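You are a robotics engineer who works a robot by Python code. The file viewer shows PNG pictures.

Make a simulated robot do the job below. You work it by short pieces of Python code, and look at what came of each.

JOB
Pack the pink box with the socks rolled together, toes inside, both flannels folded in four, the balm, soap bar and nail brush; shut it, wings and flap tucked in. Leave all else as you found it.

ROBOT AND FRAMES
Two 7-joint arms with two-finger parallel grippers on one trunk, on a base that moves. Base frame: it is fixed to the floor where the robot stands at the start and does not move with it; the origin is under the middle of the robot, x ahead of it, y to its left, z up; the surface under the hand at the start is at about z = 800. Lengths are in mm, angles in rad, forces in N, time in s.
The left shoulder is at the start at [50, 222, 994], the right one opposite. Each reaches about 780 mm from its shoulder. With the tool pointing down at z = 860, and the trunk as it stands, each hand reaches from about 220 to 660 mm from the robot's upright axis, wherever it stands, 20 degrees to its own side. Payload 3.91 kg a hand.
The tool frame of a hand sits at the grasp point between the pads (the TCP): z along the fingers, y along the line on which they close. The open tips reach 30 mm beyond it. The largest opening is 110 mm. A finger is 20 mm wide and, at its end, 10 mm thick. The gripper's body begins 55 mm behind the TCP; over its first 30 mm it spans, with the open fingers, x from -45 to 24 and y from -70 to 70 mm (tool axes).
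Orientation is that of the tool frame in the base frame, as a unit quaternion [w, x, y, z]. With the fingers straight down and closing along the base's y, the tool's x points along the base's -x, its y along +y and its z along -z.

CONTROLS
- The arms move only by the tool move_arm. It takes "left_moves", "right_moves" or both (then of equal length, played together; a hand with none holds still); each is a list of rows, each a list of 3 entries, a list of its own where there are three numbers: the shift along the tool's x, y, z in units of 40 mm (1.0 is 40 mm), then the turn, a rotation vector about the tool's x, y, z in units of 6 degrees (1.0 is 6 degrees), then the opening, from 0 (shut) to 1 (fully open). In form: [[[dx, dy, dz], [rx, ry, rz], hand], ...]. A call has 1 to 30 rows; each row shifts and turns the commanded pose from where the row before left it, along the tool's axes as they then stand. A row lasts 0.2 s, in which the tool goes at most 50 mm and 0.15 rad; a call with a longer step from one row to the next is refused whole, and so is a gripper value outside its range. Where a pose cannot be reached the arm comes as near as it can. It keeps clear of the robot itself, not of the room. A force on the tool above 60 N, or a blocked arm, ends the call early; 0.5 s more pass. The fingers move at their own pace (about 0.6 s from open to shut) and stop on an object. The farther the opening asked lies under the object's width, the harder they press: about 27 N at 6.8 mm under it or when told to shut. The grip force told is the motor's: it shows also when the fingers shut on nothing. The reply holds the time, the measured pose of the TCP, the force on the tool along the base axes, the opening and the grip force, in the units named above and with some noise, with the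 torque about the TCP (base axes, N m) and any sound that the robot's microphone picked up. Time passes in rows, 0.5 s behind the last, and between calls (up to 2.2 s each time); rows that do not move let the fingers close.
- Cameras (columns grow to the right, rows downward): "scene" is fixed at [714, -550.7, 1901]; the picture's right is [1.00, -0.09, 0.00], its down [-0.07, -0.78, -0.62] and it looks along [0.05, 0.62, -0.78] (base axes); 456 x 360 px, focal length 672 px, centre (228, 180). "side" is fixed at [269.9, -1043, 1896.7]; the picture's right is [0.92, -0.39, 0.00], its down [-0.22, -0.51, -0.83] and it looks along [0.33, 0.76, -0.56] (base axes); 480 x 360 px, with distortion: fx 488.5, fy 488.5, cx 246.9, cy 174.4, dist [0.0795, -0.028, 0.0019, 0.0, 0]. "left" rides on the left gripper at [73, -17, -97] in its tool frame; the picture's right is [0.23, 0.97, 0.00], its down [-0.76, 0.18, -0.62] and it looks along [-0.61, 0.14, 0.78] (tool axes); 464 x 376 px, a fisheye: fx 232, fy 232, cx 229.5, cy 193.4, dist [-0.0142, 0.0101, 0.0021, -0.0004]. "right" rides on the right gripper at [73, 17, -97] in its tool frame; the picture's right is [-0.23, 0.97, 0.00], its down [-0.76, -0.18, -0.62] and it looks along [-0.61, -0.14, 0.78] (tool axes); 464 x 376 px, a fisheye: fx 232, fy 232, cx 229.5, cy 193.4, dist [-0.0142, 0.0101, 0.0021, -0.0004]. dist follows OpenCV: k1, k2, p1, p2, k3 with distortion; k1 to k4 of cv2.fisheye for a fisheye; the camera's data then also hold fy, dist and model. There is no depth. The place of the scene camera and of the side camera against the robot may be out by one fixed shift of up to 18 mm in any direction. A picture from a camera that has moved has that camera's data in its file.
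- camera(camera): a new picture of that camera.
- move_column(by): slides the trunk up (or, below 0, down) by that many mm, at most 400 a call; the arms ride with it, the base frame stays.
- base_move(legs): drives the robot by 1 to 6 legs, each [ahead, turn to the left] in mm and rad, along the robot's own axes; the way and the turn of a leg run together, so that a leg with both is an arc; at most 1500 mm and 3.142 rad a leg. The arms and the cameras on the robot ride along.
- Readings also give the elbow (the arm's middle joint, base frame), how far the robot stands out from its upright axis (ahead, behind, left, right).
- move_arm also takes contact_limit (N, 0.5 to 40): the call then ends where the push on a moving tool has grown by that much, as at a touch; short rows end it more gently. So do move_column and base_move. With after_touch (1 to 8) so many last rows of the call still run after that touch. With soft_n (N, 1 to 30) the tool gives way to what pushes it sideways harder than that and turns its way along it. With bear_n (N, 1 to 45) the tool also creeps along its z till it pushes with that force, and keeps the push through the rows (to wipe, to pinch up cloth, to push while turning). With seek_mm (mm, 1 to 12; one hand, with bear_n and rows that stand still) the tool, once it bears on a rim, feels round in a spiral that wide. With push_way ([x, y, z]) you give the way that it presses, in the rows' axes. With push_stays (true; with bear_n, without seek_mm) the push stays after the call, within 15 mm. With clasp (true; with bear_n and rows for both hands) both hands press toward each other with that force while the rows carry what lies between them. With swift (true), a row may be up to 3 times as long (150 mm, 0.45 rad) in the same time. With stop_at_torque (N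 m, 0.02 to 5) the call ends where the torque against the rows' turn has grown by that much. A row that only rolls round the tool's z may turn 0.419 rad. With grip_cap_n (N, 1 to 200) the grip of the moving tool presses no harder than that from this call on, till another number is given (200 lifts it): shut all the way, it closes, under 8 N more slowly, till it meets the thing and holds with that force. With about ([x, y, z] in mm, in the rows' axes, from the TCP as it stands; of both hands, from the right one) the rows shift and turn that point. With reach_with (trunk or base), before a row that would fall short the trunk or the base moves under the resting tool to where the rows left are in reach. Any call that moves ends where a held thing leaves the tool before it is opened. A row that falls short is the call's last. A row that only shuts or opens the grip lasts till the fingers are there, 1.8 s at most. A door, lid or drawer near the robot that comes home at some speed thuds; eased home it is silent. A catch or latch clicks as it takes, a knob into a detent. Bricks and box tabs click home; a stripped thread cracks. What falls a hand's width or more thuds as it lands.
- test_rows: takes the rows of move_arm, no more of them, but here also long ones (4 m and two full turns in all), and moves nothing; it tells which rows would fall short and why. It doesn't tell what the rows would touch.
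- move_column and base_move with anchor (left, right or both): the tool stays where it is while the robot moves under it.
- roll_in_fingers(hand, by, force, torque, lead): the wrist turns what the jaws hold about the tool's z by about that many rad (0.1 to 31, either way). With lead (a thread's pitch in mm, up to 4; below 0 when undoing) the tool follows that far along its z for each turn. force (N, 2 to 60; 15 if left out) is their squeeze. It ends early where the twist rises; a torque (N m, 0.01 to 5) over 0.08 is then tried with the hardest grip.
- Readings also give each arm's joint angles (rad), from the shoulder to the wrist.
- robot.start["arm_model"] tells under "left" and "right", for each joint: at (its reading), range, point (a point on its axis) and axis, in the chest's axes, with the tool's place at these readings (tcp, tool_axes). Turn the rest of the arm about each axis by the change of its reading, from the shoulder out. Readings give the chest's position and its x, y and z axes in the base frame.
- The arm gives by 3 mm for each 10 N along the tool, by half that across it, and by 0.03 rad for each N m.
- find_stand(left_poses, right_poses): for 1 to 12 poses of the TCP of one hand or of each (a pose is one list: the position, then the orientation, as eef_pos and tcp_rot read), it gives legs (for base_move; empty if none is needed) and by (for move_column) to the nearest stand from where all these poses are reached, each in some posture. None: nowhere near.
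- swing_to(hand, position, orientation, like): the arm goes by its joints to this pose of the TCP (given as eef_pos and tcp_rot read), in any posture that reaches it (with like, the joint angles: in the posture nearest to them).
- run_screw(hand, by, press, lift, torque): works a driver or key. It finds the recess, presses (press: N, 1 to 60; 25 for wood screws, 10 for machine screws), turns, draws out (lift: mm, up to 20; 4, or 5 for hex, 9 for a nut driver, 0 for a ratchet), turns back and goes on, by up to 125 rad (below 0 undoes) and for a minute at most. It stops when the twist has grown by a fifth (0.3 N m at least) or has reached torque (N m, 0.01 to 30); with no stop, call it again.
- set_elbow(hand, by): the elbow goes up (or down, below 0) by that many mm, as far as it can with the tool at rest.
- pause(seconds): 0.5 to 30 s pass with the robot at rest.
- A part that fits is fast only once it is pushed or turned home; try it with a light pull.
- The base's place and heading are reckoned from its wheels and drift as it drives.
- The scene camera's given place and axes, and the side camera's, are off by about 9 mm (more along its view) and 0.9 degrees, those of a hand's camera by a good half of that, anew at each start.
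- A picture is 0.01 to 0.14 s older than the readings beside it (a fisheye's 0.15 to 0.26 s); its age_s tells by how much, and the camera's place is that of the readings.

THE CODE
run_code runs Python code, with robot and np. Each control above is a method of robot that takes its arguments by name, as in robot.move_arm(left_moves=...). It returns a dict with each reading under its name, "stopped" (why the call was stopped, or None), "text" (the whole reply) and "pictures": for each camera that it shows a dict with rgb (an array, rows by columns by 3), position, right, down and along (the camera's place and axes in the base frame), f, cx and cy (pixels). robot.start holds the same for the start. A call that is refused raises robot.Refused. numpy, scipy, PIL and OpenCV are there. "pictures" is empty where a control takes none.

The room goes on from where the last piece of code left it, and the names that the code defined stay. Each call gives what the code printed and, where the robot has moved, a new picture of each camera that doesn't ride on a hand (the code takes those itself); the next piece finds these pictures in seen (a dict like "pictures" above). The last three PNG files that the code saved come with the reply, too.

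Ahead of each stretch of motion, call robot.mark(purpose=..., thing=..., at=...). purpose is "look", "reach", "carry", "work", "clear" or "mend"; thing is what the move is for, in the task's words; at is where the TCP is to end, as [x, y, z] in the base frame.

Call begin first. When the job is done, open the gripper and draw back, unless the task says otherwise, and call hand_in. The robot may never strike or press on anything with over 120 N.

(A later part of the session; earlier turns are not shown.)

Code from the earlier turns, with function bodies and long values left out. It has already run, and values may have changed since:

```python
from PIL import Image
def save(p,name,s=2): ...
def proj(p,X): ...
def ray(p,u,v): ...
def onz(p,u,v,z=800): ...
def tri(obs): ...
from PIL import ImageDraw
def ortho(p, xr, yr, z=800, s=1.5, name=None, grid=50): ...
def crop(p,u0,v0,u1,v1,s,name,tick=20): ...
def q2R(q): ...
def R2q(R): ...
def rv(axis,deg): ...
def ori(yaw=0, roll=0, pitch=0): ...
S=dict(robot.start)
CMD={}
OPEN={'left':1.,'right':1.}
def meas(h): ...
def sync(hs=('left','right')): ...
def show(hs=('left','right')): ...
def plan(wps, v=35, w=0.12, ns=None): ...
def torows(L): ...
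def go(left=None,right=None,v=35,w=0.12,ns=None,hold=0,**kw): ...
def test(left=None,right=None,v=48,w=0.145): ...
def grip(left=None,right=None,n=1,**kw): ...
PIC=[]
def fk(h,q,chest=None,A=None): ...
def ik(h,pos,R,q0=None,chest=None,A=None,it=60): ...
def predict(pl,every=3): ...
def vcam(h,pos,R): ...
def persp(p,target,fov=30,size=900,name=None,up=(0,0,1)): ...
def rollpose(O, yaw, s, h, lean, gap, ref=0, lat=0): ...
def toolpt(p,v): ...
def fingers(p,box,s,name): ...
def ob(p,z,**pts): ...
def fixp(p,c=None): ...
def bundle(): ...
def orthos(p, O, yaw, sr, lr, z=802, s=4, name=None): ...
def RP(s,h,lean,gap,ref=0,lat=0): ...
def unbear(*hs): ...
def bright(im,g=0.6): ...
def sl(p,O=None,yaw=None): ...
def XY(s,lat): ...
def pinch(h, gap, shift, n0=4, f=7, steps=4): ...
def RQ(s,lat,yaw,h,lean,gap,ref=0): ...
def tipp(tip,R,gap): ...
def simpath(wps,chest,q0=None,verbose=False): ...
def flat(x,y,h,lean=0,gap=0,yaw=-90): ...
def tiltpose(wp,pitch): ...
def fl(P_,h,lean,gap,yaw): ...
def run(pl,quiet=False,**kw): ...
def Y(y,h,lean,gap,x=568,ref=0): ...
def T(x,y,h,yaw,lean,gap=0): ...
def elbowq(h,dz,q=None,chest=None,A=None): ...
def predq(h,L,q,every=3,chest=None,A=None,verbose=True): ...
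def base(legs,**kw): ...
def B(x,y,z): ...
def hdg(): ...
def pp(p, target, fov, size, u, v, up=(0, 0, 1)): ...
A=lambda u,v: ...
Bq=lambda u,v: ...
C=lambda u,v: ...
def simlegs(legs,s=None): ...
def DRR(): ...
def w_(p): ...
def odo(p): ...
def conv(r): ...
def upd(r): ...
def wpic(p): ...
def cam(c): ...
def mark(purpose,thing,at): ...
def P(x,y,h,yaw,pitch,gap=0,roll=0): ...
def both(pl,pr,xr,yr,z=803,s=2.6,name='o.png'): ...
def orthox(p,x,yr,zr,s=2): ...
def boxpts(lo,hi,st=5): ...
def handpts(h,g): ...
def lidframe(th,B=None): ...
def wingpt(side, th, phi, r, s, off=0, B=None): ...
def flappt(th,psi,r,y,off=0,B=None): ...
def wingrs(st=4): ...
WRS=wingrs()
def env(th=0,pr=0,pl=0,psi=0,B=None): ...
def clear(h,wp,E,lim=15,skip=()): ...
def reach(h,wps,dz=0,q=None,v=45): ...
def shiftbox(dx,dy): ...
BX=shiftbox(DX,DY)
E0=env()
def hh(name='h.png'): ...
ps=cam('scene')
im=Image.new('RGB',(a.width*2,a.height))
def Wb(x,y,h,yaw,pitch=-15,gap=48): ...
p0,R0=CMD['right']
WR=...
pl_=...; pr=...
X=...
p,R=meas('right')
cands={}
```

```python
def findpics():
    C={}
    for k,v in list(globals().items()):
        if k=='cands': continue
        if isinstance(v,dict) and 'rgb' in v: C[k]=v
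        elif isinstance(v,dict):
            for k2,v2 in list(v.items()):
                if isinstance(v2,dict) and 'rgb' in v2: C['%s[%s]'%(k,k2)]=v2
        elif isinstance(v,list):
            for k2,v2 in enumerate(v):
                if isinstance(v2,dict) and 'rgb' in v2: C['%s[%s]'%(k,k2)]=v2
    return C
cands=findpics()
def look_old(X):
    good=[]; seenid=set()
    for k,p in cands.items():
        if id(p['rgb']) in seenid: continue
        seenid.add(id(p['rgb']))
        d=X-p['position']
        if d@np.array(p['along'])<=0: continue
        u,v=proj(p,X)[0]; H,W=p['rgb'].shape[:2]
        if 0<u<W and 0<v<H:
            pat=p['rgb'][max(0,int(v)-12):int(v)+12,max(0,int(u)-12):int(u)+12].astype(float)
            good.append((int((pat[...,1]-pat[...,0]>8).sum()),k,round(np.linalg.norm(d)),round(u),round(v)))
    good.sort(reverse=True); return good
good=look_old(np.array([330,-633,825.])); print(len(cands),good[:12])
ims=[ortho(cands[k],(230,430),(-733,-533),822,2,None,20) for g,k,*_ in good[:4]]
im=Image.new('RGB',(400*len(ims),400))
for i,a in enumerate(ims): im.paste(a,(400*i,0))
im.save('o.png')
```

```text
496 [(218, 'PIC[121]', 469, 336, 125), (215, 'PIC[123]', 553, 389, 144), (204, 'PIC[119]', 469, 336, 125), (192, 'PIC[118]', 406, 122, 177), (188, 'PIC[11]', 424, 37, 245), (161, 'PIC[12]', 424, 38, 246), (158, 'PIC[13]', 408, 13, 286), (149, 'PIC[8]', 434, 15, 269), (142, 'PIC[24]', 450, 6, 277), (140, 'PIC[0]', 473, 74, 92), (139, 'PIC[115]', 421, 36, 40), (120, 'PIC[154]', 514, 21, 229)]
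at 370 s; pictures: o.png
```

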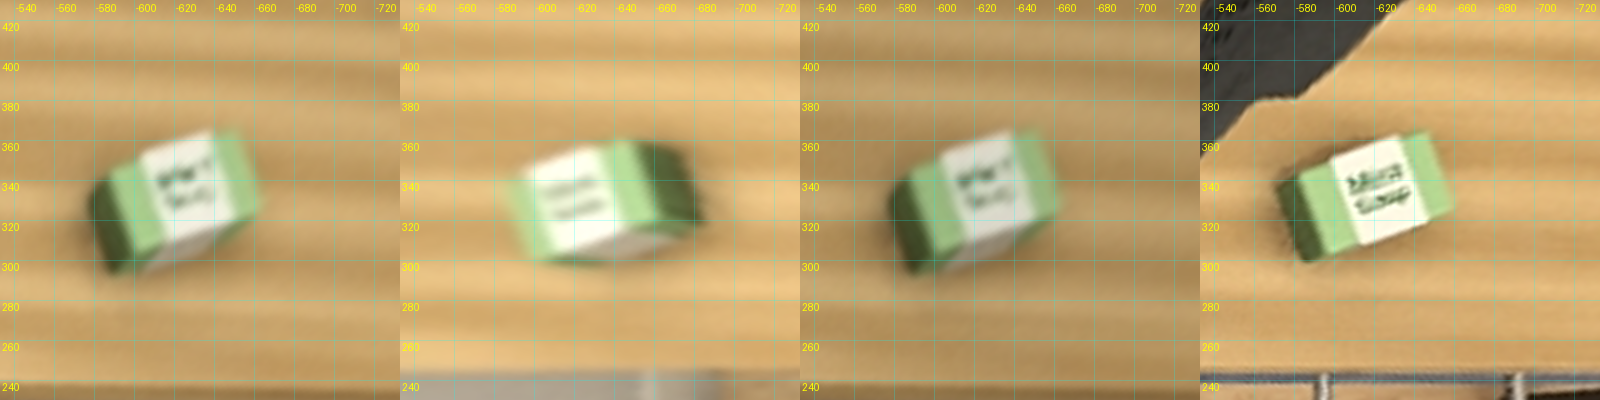

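```python
p0,R0=CMD['right']
REL=[(p0,R0,48/110),(p0+[0,0,-3],R0,60/110),(p0+[0,0,-4],R0,72/110)]
sv=dict(CMD); so=dict(OPEN)
CMD['right']=(REL[-1][0],R0); OPEN['right']=72/110
WR=[P(740,30,95,-100,-15,72),P(715,-40,175,-110,-12,80),P(560,-330,190,-135,-6,92),P(365,-590,150,-159,0,96),P(335,-620,95,-161,0,96)]
pl_=plan({'right':WR},44,0.14,[1.5,3,7.5,7.5,2.5]); print(len(pl_['right']))
CMD.update(sv); OPEN.update(so)
predq('right',pl_['right'],np.array(S['right_joint angles']),every=4)
print([(i,clear('right',wp,E0,30)) for i,wp in enumerate(pl_['right']) if clear('right',wp,E0,30)])
r=robot.test_rows(right_moves=torows(REL+pl_['right'][1:])); print(r['text'])
```

```text
24
right 0 q [ 1.26  0.03 -1.65  1.07 -1.72  1.1  -0.34] e 0.000 elb [ 583. -262. 1131.] wr [ 730.  -23. 1063.]
right 4 q [ 1.47  0.26 -1.58  1.47 -1.65  1.31 -0.04] e 0.000 elb [ 592. -330. 1194.] wr [ 708.  -66. 1181.]
right 8 q [ 1.52  0.72 -1.58  1.97 -1.66  1.38  0.24] e 0.000 elb [ 540. -453. 1211.] wr [ 644. -184. 1202.]
right 12 q [ 1.53  1.36 -1.59  2.36 -1.64  1.43  0.2 ] e 0.000 elb [ 386. -562. 1220.] wr [ 555. -328. 1209.]
right 16 q [ 1.51  2.06 -1.62  2.4  -1.61  1.42 -0.25] e 0.000 elb [ 183. -551. 1230.] wr [ 459. -469. 1201.]
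right 20 q [ 1.48  2.38 -1.73  2.13 -1.63  1.34 -0.62] e 0.000 elb [ 102. -499. 1239.] wr [ 370. -584. 1173.]
right 23 q [ 1.52  2.39 -1.94  1.95 -1.69  1.18 -0.74] e 0.000 elb [  99. -496. 1226.] wr [ 335. -620. 1115.]
  worst 0.000 elb min [  97. -574. 1131.] max [ 594. -262. 1239.] qmin [ 1.26  0.03 -1.94  1.07 -1.72  1.1  -0.74] qmax [ 1.53  2.4  -1.57  2.43 -1.61  1.43  0.27]
[(0, ['body/front 28'])]
every row is in reach
at 370 s; pictures: scene, side
```

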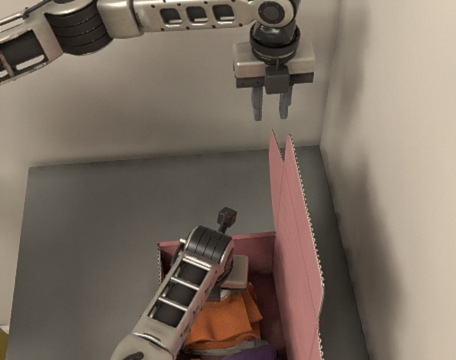

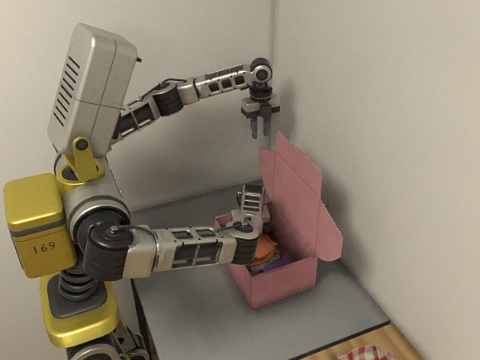

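```python
mark('clear','balm',REL[-1][0])
run({'right':REL},quiet=True); print(S['right_finger_gap'])
pl_=plan({'right':WR},44,0.14,[1.5,3,7.5,7.5,2.5])
mark('reach','soap bar',WR[-1][0]); run(pl_)
pr=cam('right'); plf=cam('left'); hh()
ortho(pr,(260,410),(-700,-550),824,5,'o.png',10)
```

```text
72.4
right p [ 335.8 -620.5  924.9] err [ 0.8 -0.5 -0.1] 0.5deg F [-0.83, -0.87, -0.4] gap 94.4 gF 0.0 
   q [ 1.52  2.39 -1.93  1.95 -1.7   1.2  -0.74] elb [99.1, -496.5, 1223.0]
t 375.7 stopped None out [660.0, 290.0, 360.0, 630.0] chest [246.9, -54.9, 1220.8] {"right joints allow a turn about the tool's z of": [3.84, -2.269], 'stops so far': 1}
at 376 s; pictures: scene, side, h.png, o.png
```

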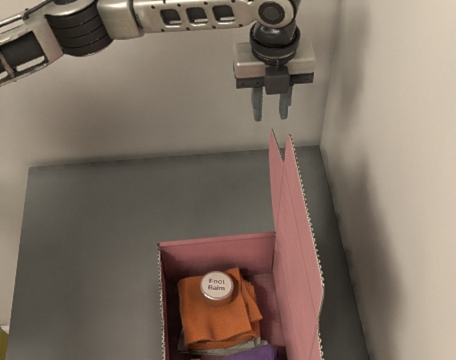

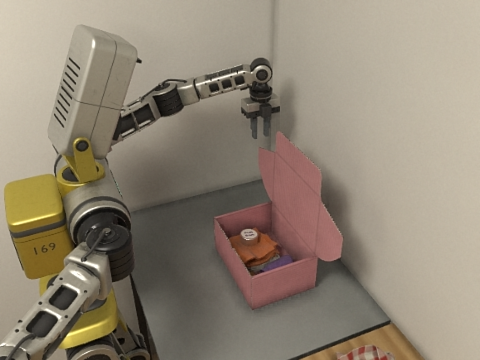

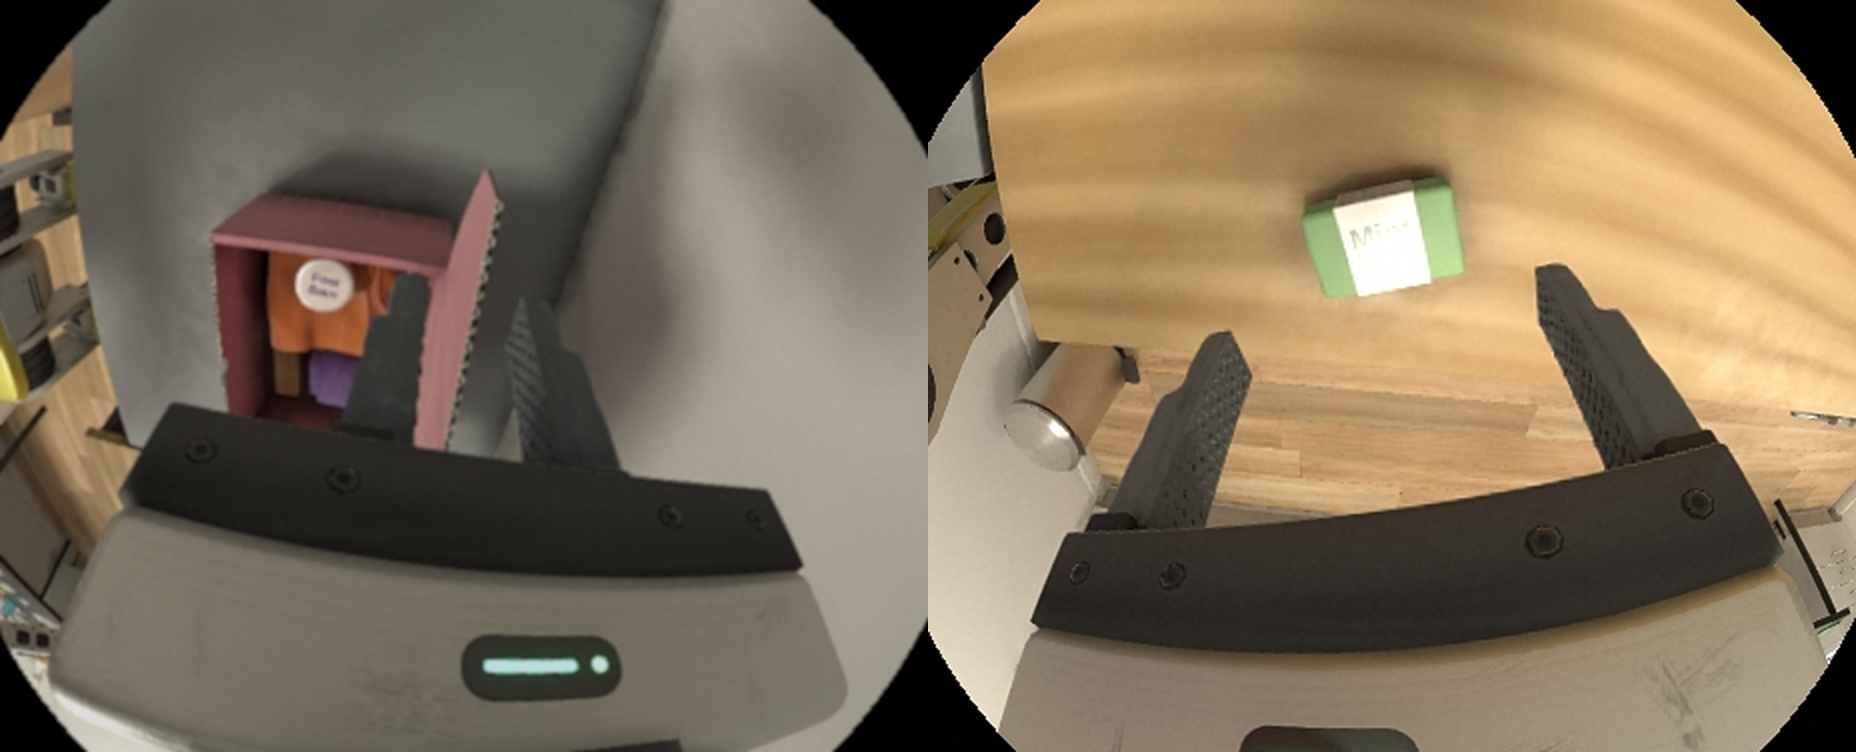

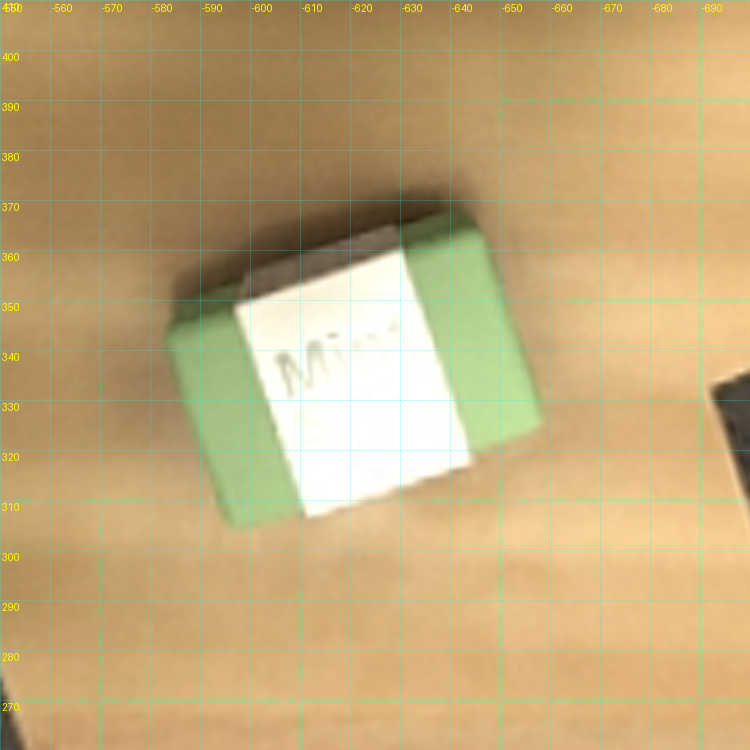

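```python
wp=P(333.5,-620.3,6,-162,0,86)
mark('reach','soap bar',wp[0])
go(right=[P(334,-620.3,30,-162,0,88),wp],ns=[2,2])
pr=cam('right')
if not S['stopped']:
    grip(right=57/110)
pr2=cam('right'); save(pr2,'r.png',2)
ortho(pr,(260,410),(-700,-550),824,5,'o.png',10)
```

```text
right p [ 334.3 -620.8  835.8] err [ 0.8 -0.5 -0.2] 0.3deg F [0.25, -1.31, -0.1] gap 87.6 gF 0.0 
   q [ 1.7   2.29 -2.28  1.79 -1.82  1.   -0.7 ] elb [121.6, -512.3, 1187.0]
t 376.9 stopped None out [660.0, 290.0, 360.0, 630.0] chest [246.8, -54.9, 1223.0] {"right joints allow a turn about the tool's z of": [3.84, -2.269], 'stops so far': 1}
right p [ 334.5 -620.8  835.9] err [ 1.  -0.5 -0.1] 0.3deg F [0.15, -1.41, -0.1] gap 69.2 gF 26.9 
   q [ 1.69  2.29 -2.28  1.79 -1.82  0.99 -0.7 ] elb [121.6, -512.3, 1187.0]
t 377.5 stopped None out [660.0, 290.0, 360.0, 630.0] chest [246.9, -54.9, 1223.0] {'left_mean force': [-0.38, -0.32, 0.88], 'right_mean force': [0.3, -1.39, -0.06], "right joints allow a turn about the tool's z of": [3.84, -2.269], 'stops so far': 1}
at 378 s; pictures: scene, side, r.png, o.png
```

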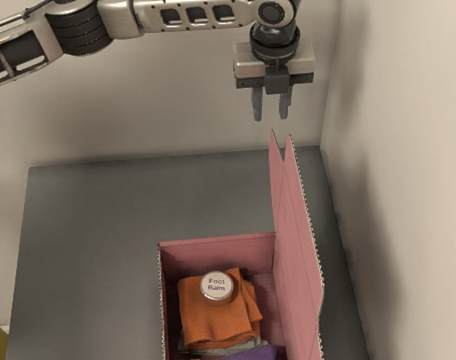

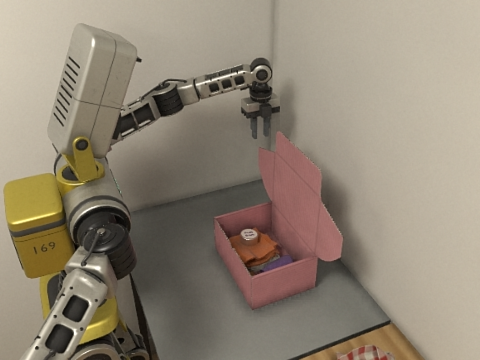

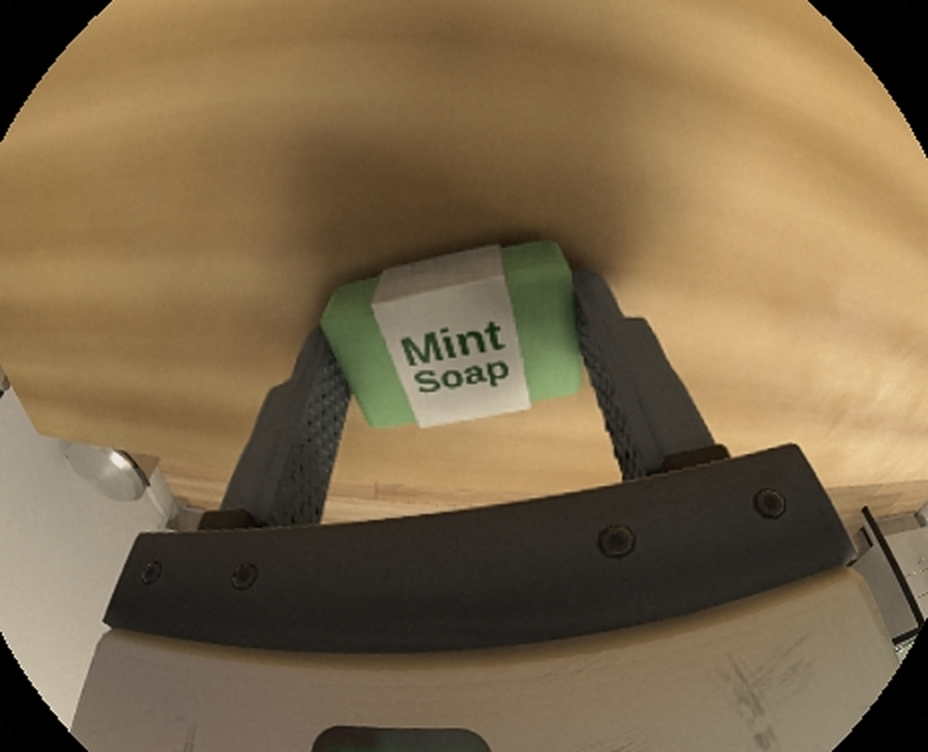

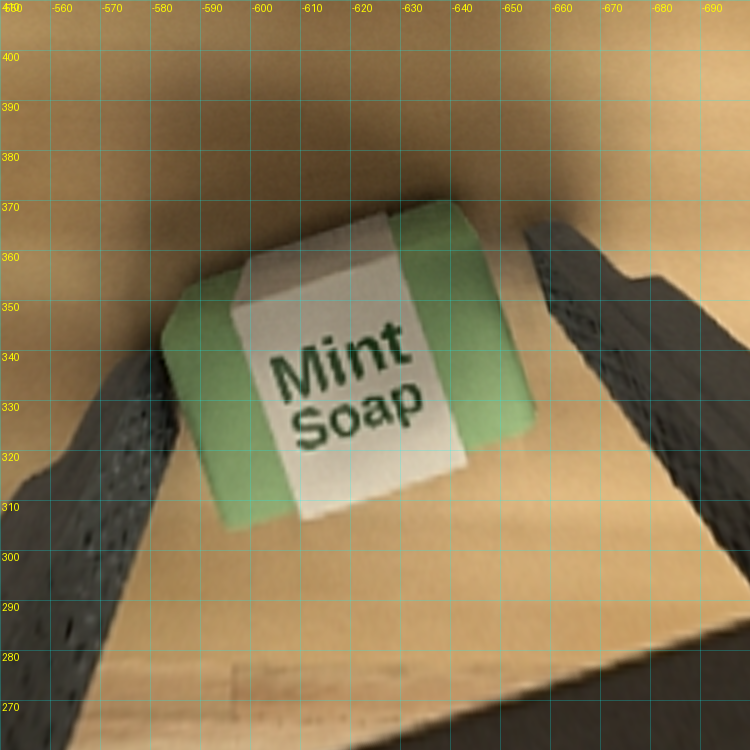

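```python
p0,R0=CMD['right']; g=57
WR=[(p0+[1,3,45],R0,g/110),P(430,-480,140,-150,0,g),P(640,-200,170,-115,0,g),P(730,-42,135,-94,0,g),P(738,-28,85,-92,0,g),P(738.5,-27,51,-92,0,g)]
pl_=plan({'right':WR},42,0.14,[2,5,9,5,2.5,2.5]); print(len(pl_['right']))
predq('right',pl_['right'],np.array(S['right_joint angles']),verbose=False)
bad=[(i,clear('right',(p,R,70/110),E0,15)) for i,(p,R,o) in enumerate(pl_['right']) if clear('right',(p,R,70/110),E0,15)]; print(bad)
tp=np.array([p+30*R[:,2] for p,R,o in pl_['right']]); print(tp[(tp[:,0]>590)&(tp[:,1]<-60)].round())
if not [b for b in bad if b[0]>1]:
    mark('carry','soap bar',WR[-1][0]); run(pl_)
    pr=cam('right'); plf=cam('left'); hh()
```

```text
27
  worst 0.001 elb min [ 103. -574. 1158.] max [ 597. -260. 1232.] qmin [ 1.37  0.02 -2.28  1.05 -1.82  0.99 -0.71] qmax [ 1.69  2.37 -1.73  2.47 -1.57  1.44  0.2 ]
[(0, ['f+/TABLE 5', 'f-/TABLE 5'])]
[[ 596. -263.  968.]
 [ 619. -232.  970.]
 [ 640. -200.  970.]
 [ 661. -165.  968.]
 [ 684. -126.  963.]
 [ 704.  -89.  955.]]
right p [737.4 -25.7 879.9] err [-1.1  1.3 -1.1] 0.4deg F [0.21, 0.39, 0.2] gap 69.2 gF 26.8 
   q [ 1.36  0.02 -1.79  1.04 -1.64  1.28 -0.47] elb [590.3, -257.3, 1156.0]
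t 383.1 stopped None out [660.0, 290.0, 360.0, 290.0] chest [246.9, -54.9, 1223.7] {"right joints allow a turn about the tool's z of": [3.491, -2.443], 'stops so far': 1}
at 383 s; pictures: scene, side, h.png
```

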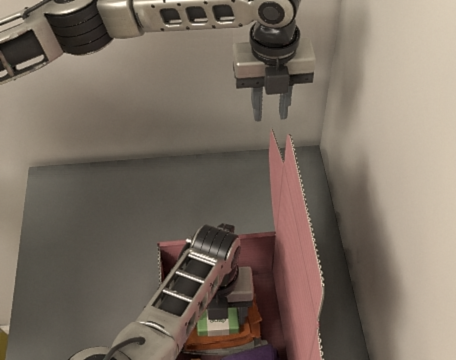

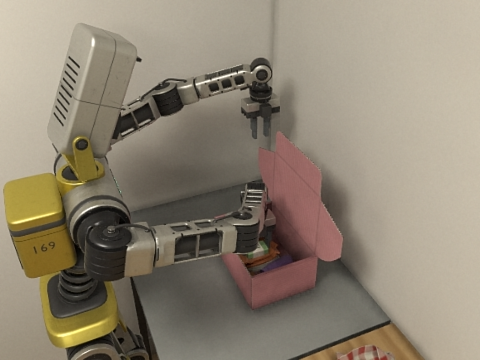

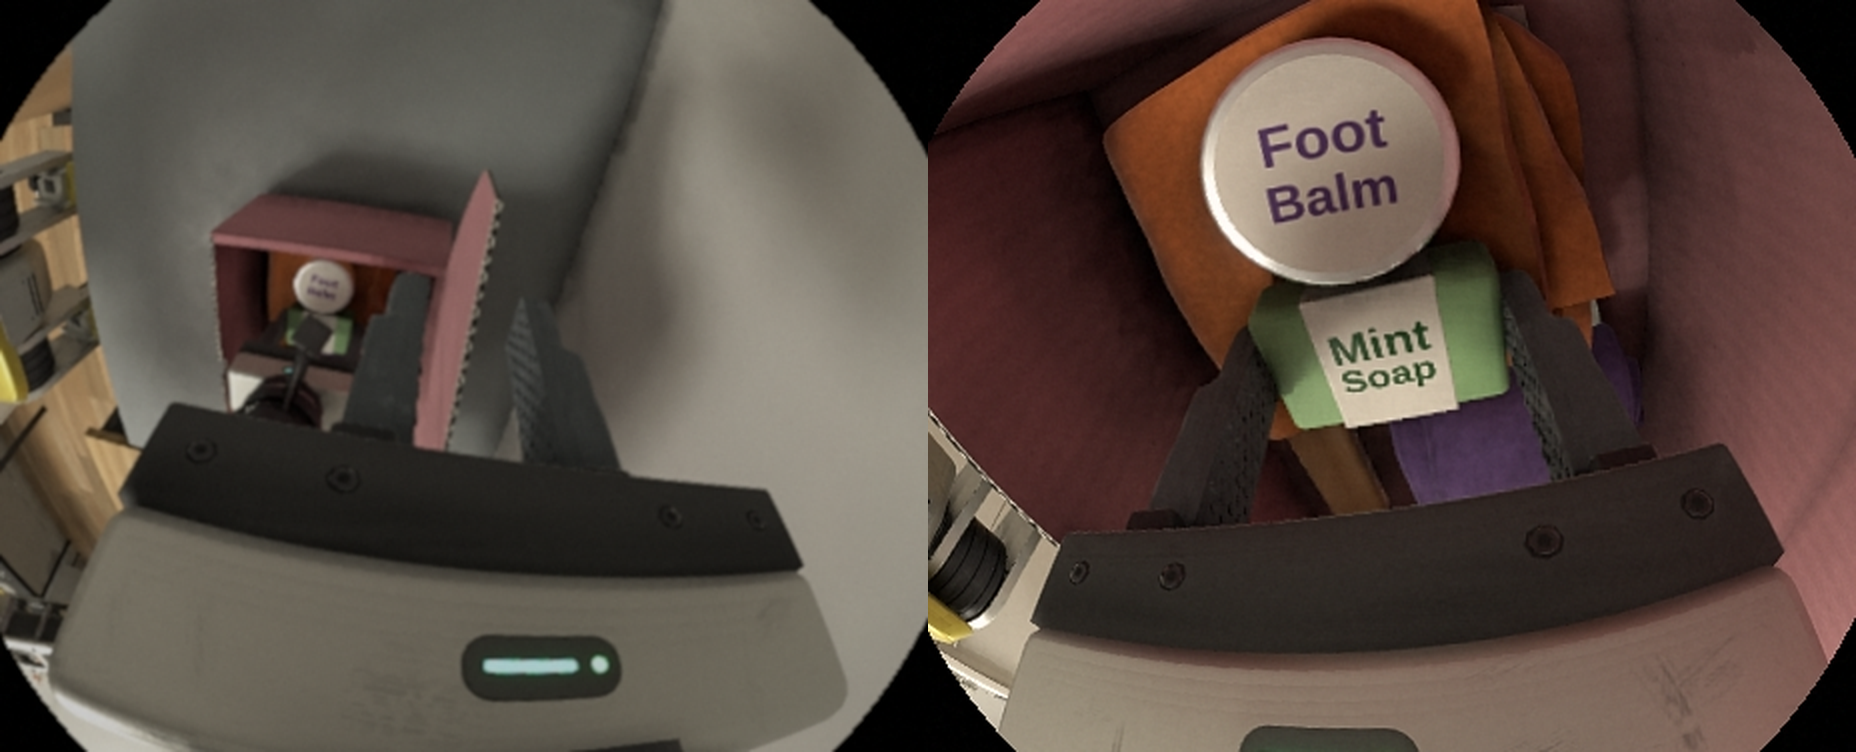

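```python
def outline(th=0,pr_=0,pl2=0,psi=0,Bx=None):
    Bx=Bx or BX; Ls=[]
    xf,xb=Bx['xf'],Bx['xb']
    for y in (Bx['yr'],Bx['yl'],Bx['yro'],Bx['ylo']): Ls.append(([(xf,y,917),(xb,y,917)],(0,255,255)))
    Ls.append(([(xf,Bx['yro'],917),(xf,Bx['ylo'],917)],(0,255,255)))
    for x in (xf,xb): Ls.append(([(x,Bx['yro'],917),(x,Bx['yro'],801)],(0,255,255)))
    o,u,n=lidframe(th,Bx); ey=np.array([0,1.,0])
    Ls.append(([o+ey*Bx['wr'],o+ey*Bx['wr']+u*Bx['L'],o+ey*Bx['wl']+u*Bx['L'],o+ey*Bx['wl'],o+ey*Bx['wr']],(255,255,0)))
    Ls.append(([flappt(th,psi,r,y,0,Bx)[0] for r,y in ((0,Bx['wr']+4),(81,Bx['wr']+4),(81,Bx['wl']-4),(0,Bx['wl']-4))],(0,255,0)))
    for side,ph in (('right',pr_),('left',pl2)):
        Ls.append(([wingpt(side,th,ph,r,s,0,Bx)[0] for r,s in WOUT],(255,128,0)))
    return Ls
rs=np.unique(WRS[:,0]); WOUT=[(r,WRS[WRS[:,0]==r,1].max()) for r in rs]+[(r,WRS[WRS[:,0]==r,1].min()) for r in rs[::-1]]
def over(p,Ls,box=None,s=3,name=None):
    H,W=p['rgb'].shape[:2]; u0,v0,u1,v1=box or (0,0,W,H)
    im=crop(p,u0,v0,u1,v1,s,None); d=ImageDraw.Draw(im,'RGBA')
    for pts,col in Ls:
        pts=np.array(pts,float); X=np.concatenate([np.linspace(a,b,max(2,int(np.linalg.norm(b-a)/5))) for a,b in zip(pts[:-1],pts[1:])])
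        for u,v in proj(p,X):
            x,y=(u-u0+.5)*s,(v-v0+.5)*s; d.ellipse([x-1,y-1,x+1,y+1],fill=col+(220,))
    if name: im.save(name)
    return im
ps=cam('scene'); pd=cam('side')
over(ps,outline(),(150,110,350,360),4,'s.png'); over(pd,outline(),(200,115,360,320),5,'d.png'); over(plf,outline(),(90,60,300,240),5,'l.png')
print(WOUT[::4])
```

```text
[(np.float64(0.0), np.float64(197.0)), (np.float64(16.285714285714285), np.float64(191.14285714285714)), (np.float64(32.57142857142857), np.float64(185.28571428571428)), (np.float64(48.857142857142854), np.float64(179.42857142857144)), (np.float64(65.14285714285714), np.float64(173.57142857142858)), (np.float64(81.42857142857142), np.float64(167.71428571428572)), (np.float64(97.71428571428571), np.float64(161.85714285714286)), (np.float64(114.0), np.float64(156.0)), (np.float64(101.78571428571428), np.float64(74.69642857142856)), (np.float64(85.5), np.float64(53.5)), (np.float64(69.21428571428571), np.float64(37.37142857142857)), (np.float64(52.92857142857142), np.float64(24.342857142857138)), (np.float64(36.64285714285714), np.float64(13.319999999999999)), (np.float64(20.357142857142854), np.float64(4.199999999999998)), (np.float64(4.071428571428571), np.float64(0.8142857142857143))]
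at 383 s; pictures: s.png, d.png, l.png
```

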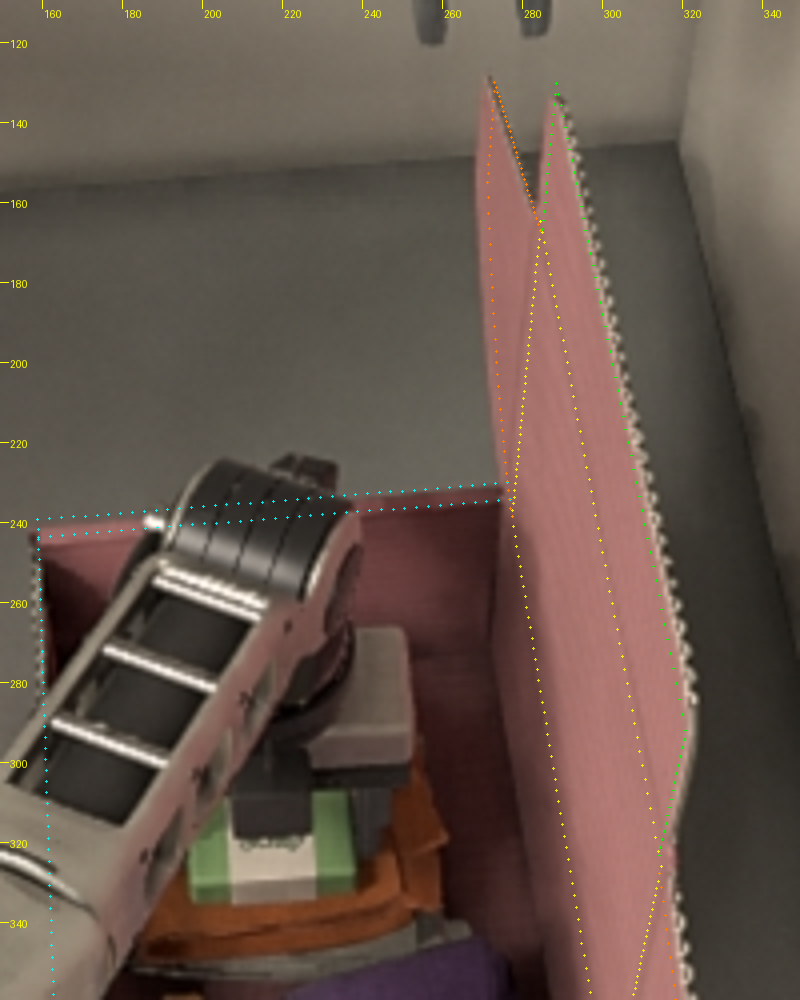

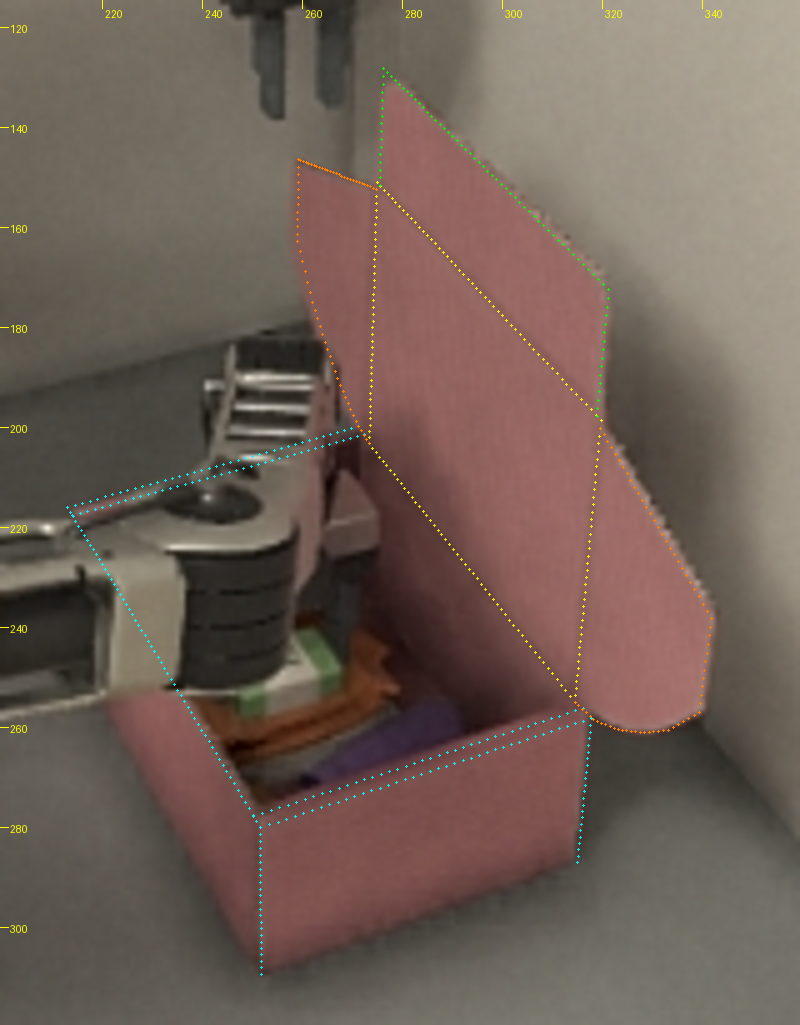

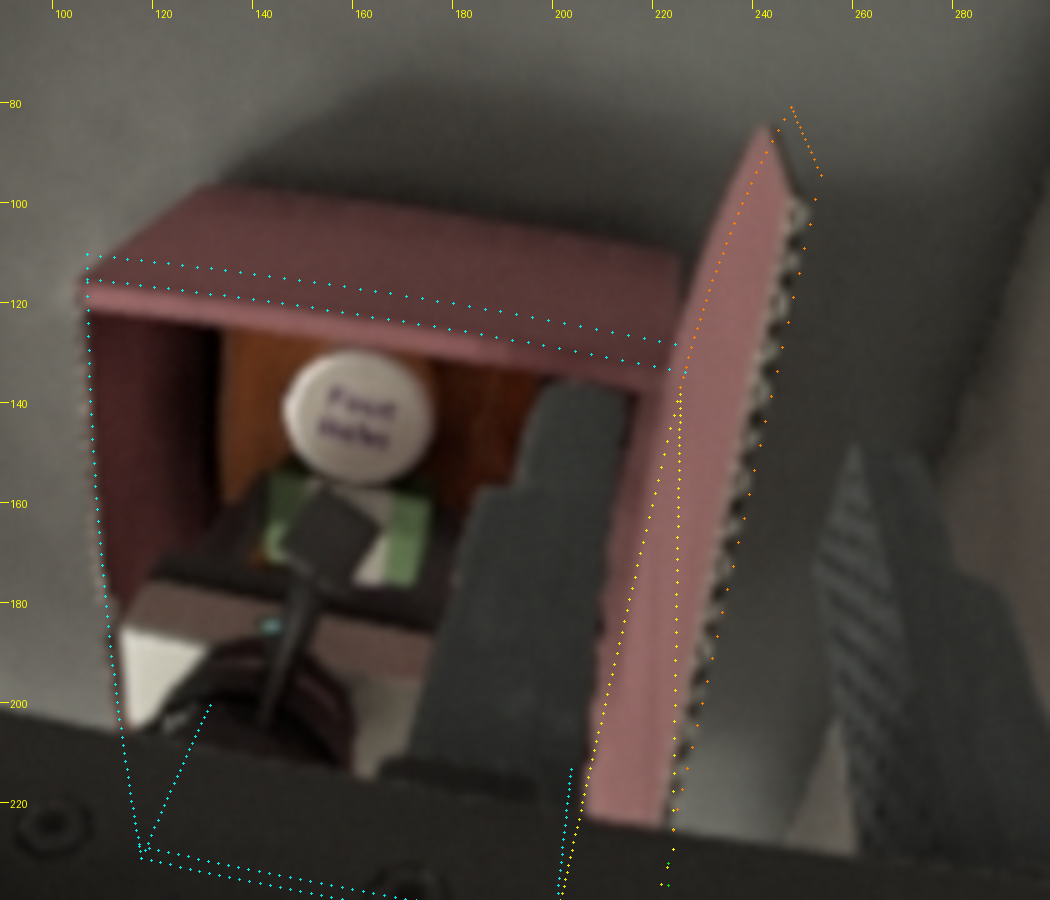

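```python
for i in range(len(PIC)-26,len(PIC)):
    p=PIC[i]; print(i,p['rgb'].shape,np.round(p['position']))
```

```text
190 (376, 464, 3) [776. 112. 987.]
191 (360, 456, 3) [ 713. -552. 1898.]
192 (376, 464, 3) [ 776.   99. 1098.]
193 (360, 456, 3) [ 713. -552. 1898.]
194 (360, 480, 3) [  266. -1056.  1898.]
195 (360, 456, 3) [ 713. -552. 1898.]
196 (376, 464, 3) [ 739.   19. 1027.]
197 (376, 464, 3) [ 668.  -80. 1028.]
198 (360, 456, 3) [ 713. -552. 1898.]
199 (360, 480, 3) [  266. -1056.  1898.]
200 (376, 464, 3) [ 483. -763. 1067.]
201 (376, 464, 3) [ 668. -165. 1028.]
202 (376, 464, 3) [ 496. -813.  948.]
203 (376, 464, 3) [ 823.  241. 1263.]
204 (360, 456, 3) [ 713. -552. 1898.]
205 (360, 480, 3) [  266. -1056.  1898.]
206 (376, 464, 3) [763.  66. 991.]
207 (376, 464, 3) [ 823.  241. 1262.]
208 (376, 464, 3) [ 408. -614. 1019.]
209 (376, 464, 3) [ 823.  240. 1262.]
210 (376, 464, 3) [ 407. -616.  930.]
211 (376, 464, 3) [ 407. -616.  930.]
212 (376, 464, 3) [758.  45. 974.]
213 (376, 464, 3) [ 823.  240. 1262.]
214 (360, 456, 3) [ 713. -552. 1898.]
215 (360, 480, 3) [  266. -1056.  1898.]
at 383 s; pictures: none, as the robot has not moved
```

```python
over(PIC[206],outline(),(0,0,464,280),3,'a.png'); over(PIC[201],outline(),(0,0,400,300),3,'b.png'); over(PIC[197],outline(),(0,0,464,300),3,'c.png')
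```

```text
at 383 s; pictures: a.png, b.png, c.png
```

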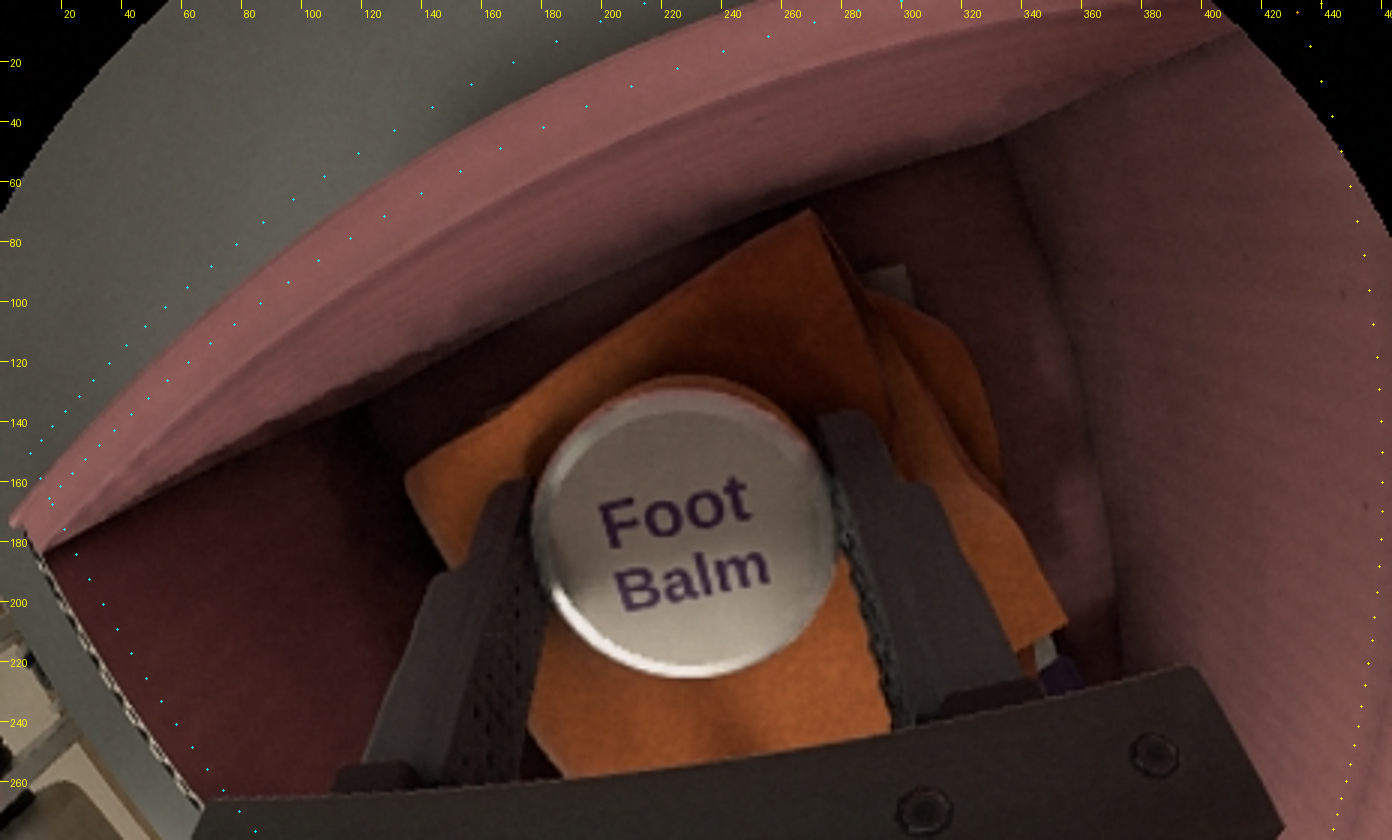

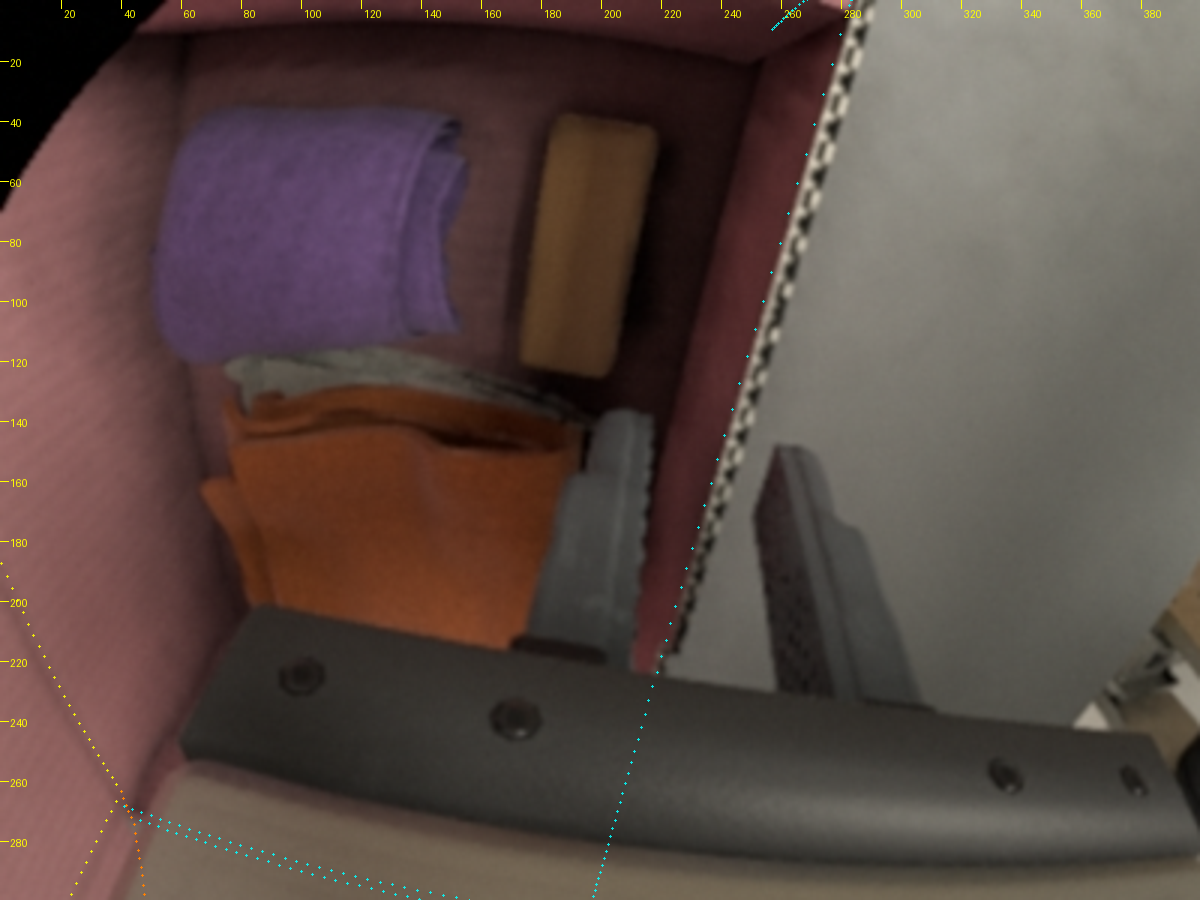

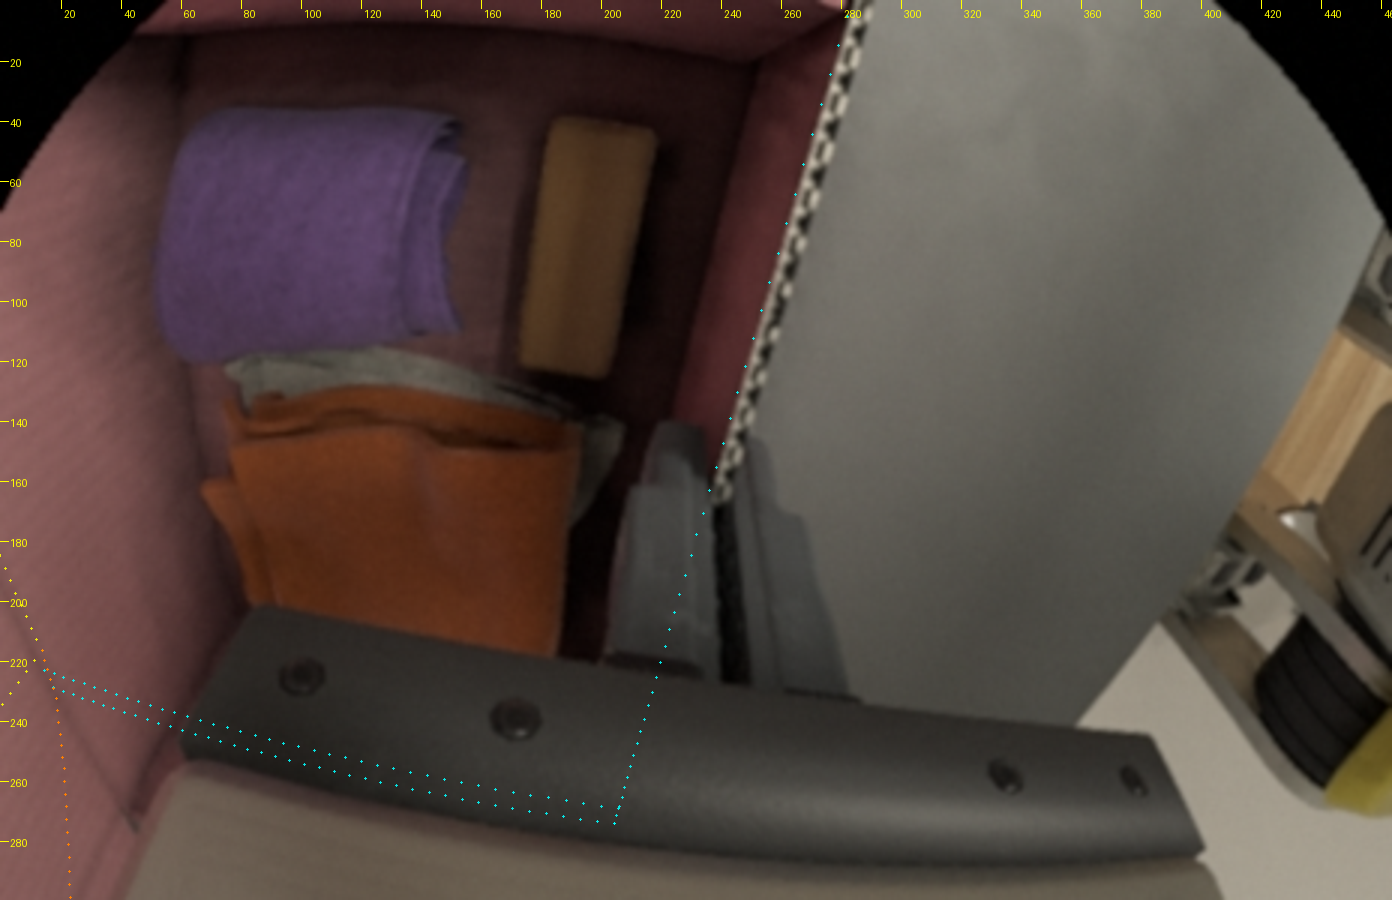

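```python
def row(ims,name):
    im=Image.new('RGB',(sum(a.width for a in ims),max(a.height for a in ims))); x=0
    for a in ims: im.paste(a,(x,0)); x+=a.width
    im.save(name)
row([ortho(PIC[206],(630,870),(40,130),917,4,None,10),ortho(PIC[206],(630,870),(40,130),804,4,None,10),ortho(PIC[213],(630,870),(40,130),917,4,None,10),ortho(PIC[213],(630,870),(40,130),800.5,4,None,10),ortho(ps,(630,870),(40,130),917,4,None,10)],'a.png')
row([ortho(PIC[201],(630,870),(-230,-140),917,4,None,10),ortho(PIC[201],(630,870),(-230,-140),804,4,None,10),ortho(pd,(630,870),(-230,-140),917,4,None,10),ortho(pd,(630,870),(-230,-140),800.5,4,None,10),ortho(PIC[213],(630,870),(-230,-140),917,4,None,10)],'b.png')
```

```text
at 383 s; pictures: a.png, b.png
```

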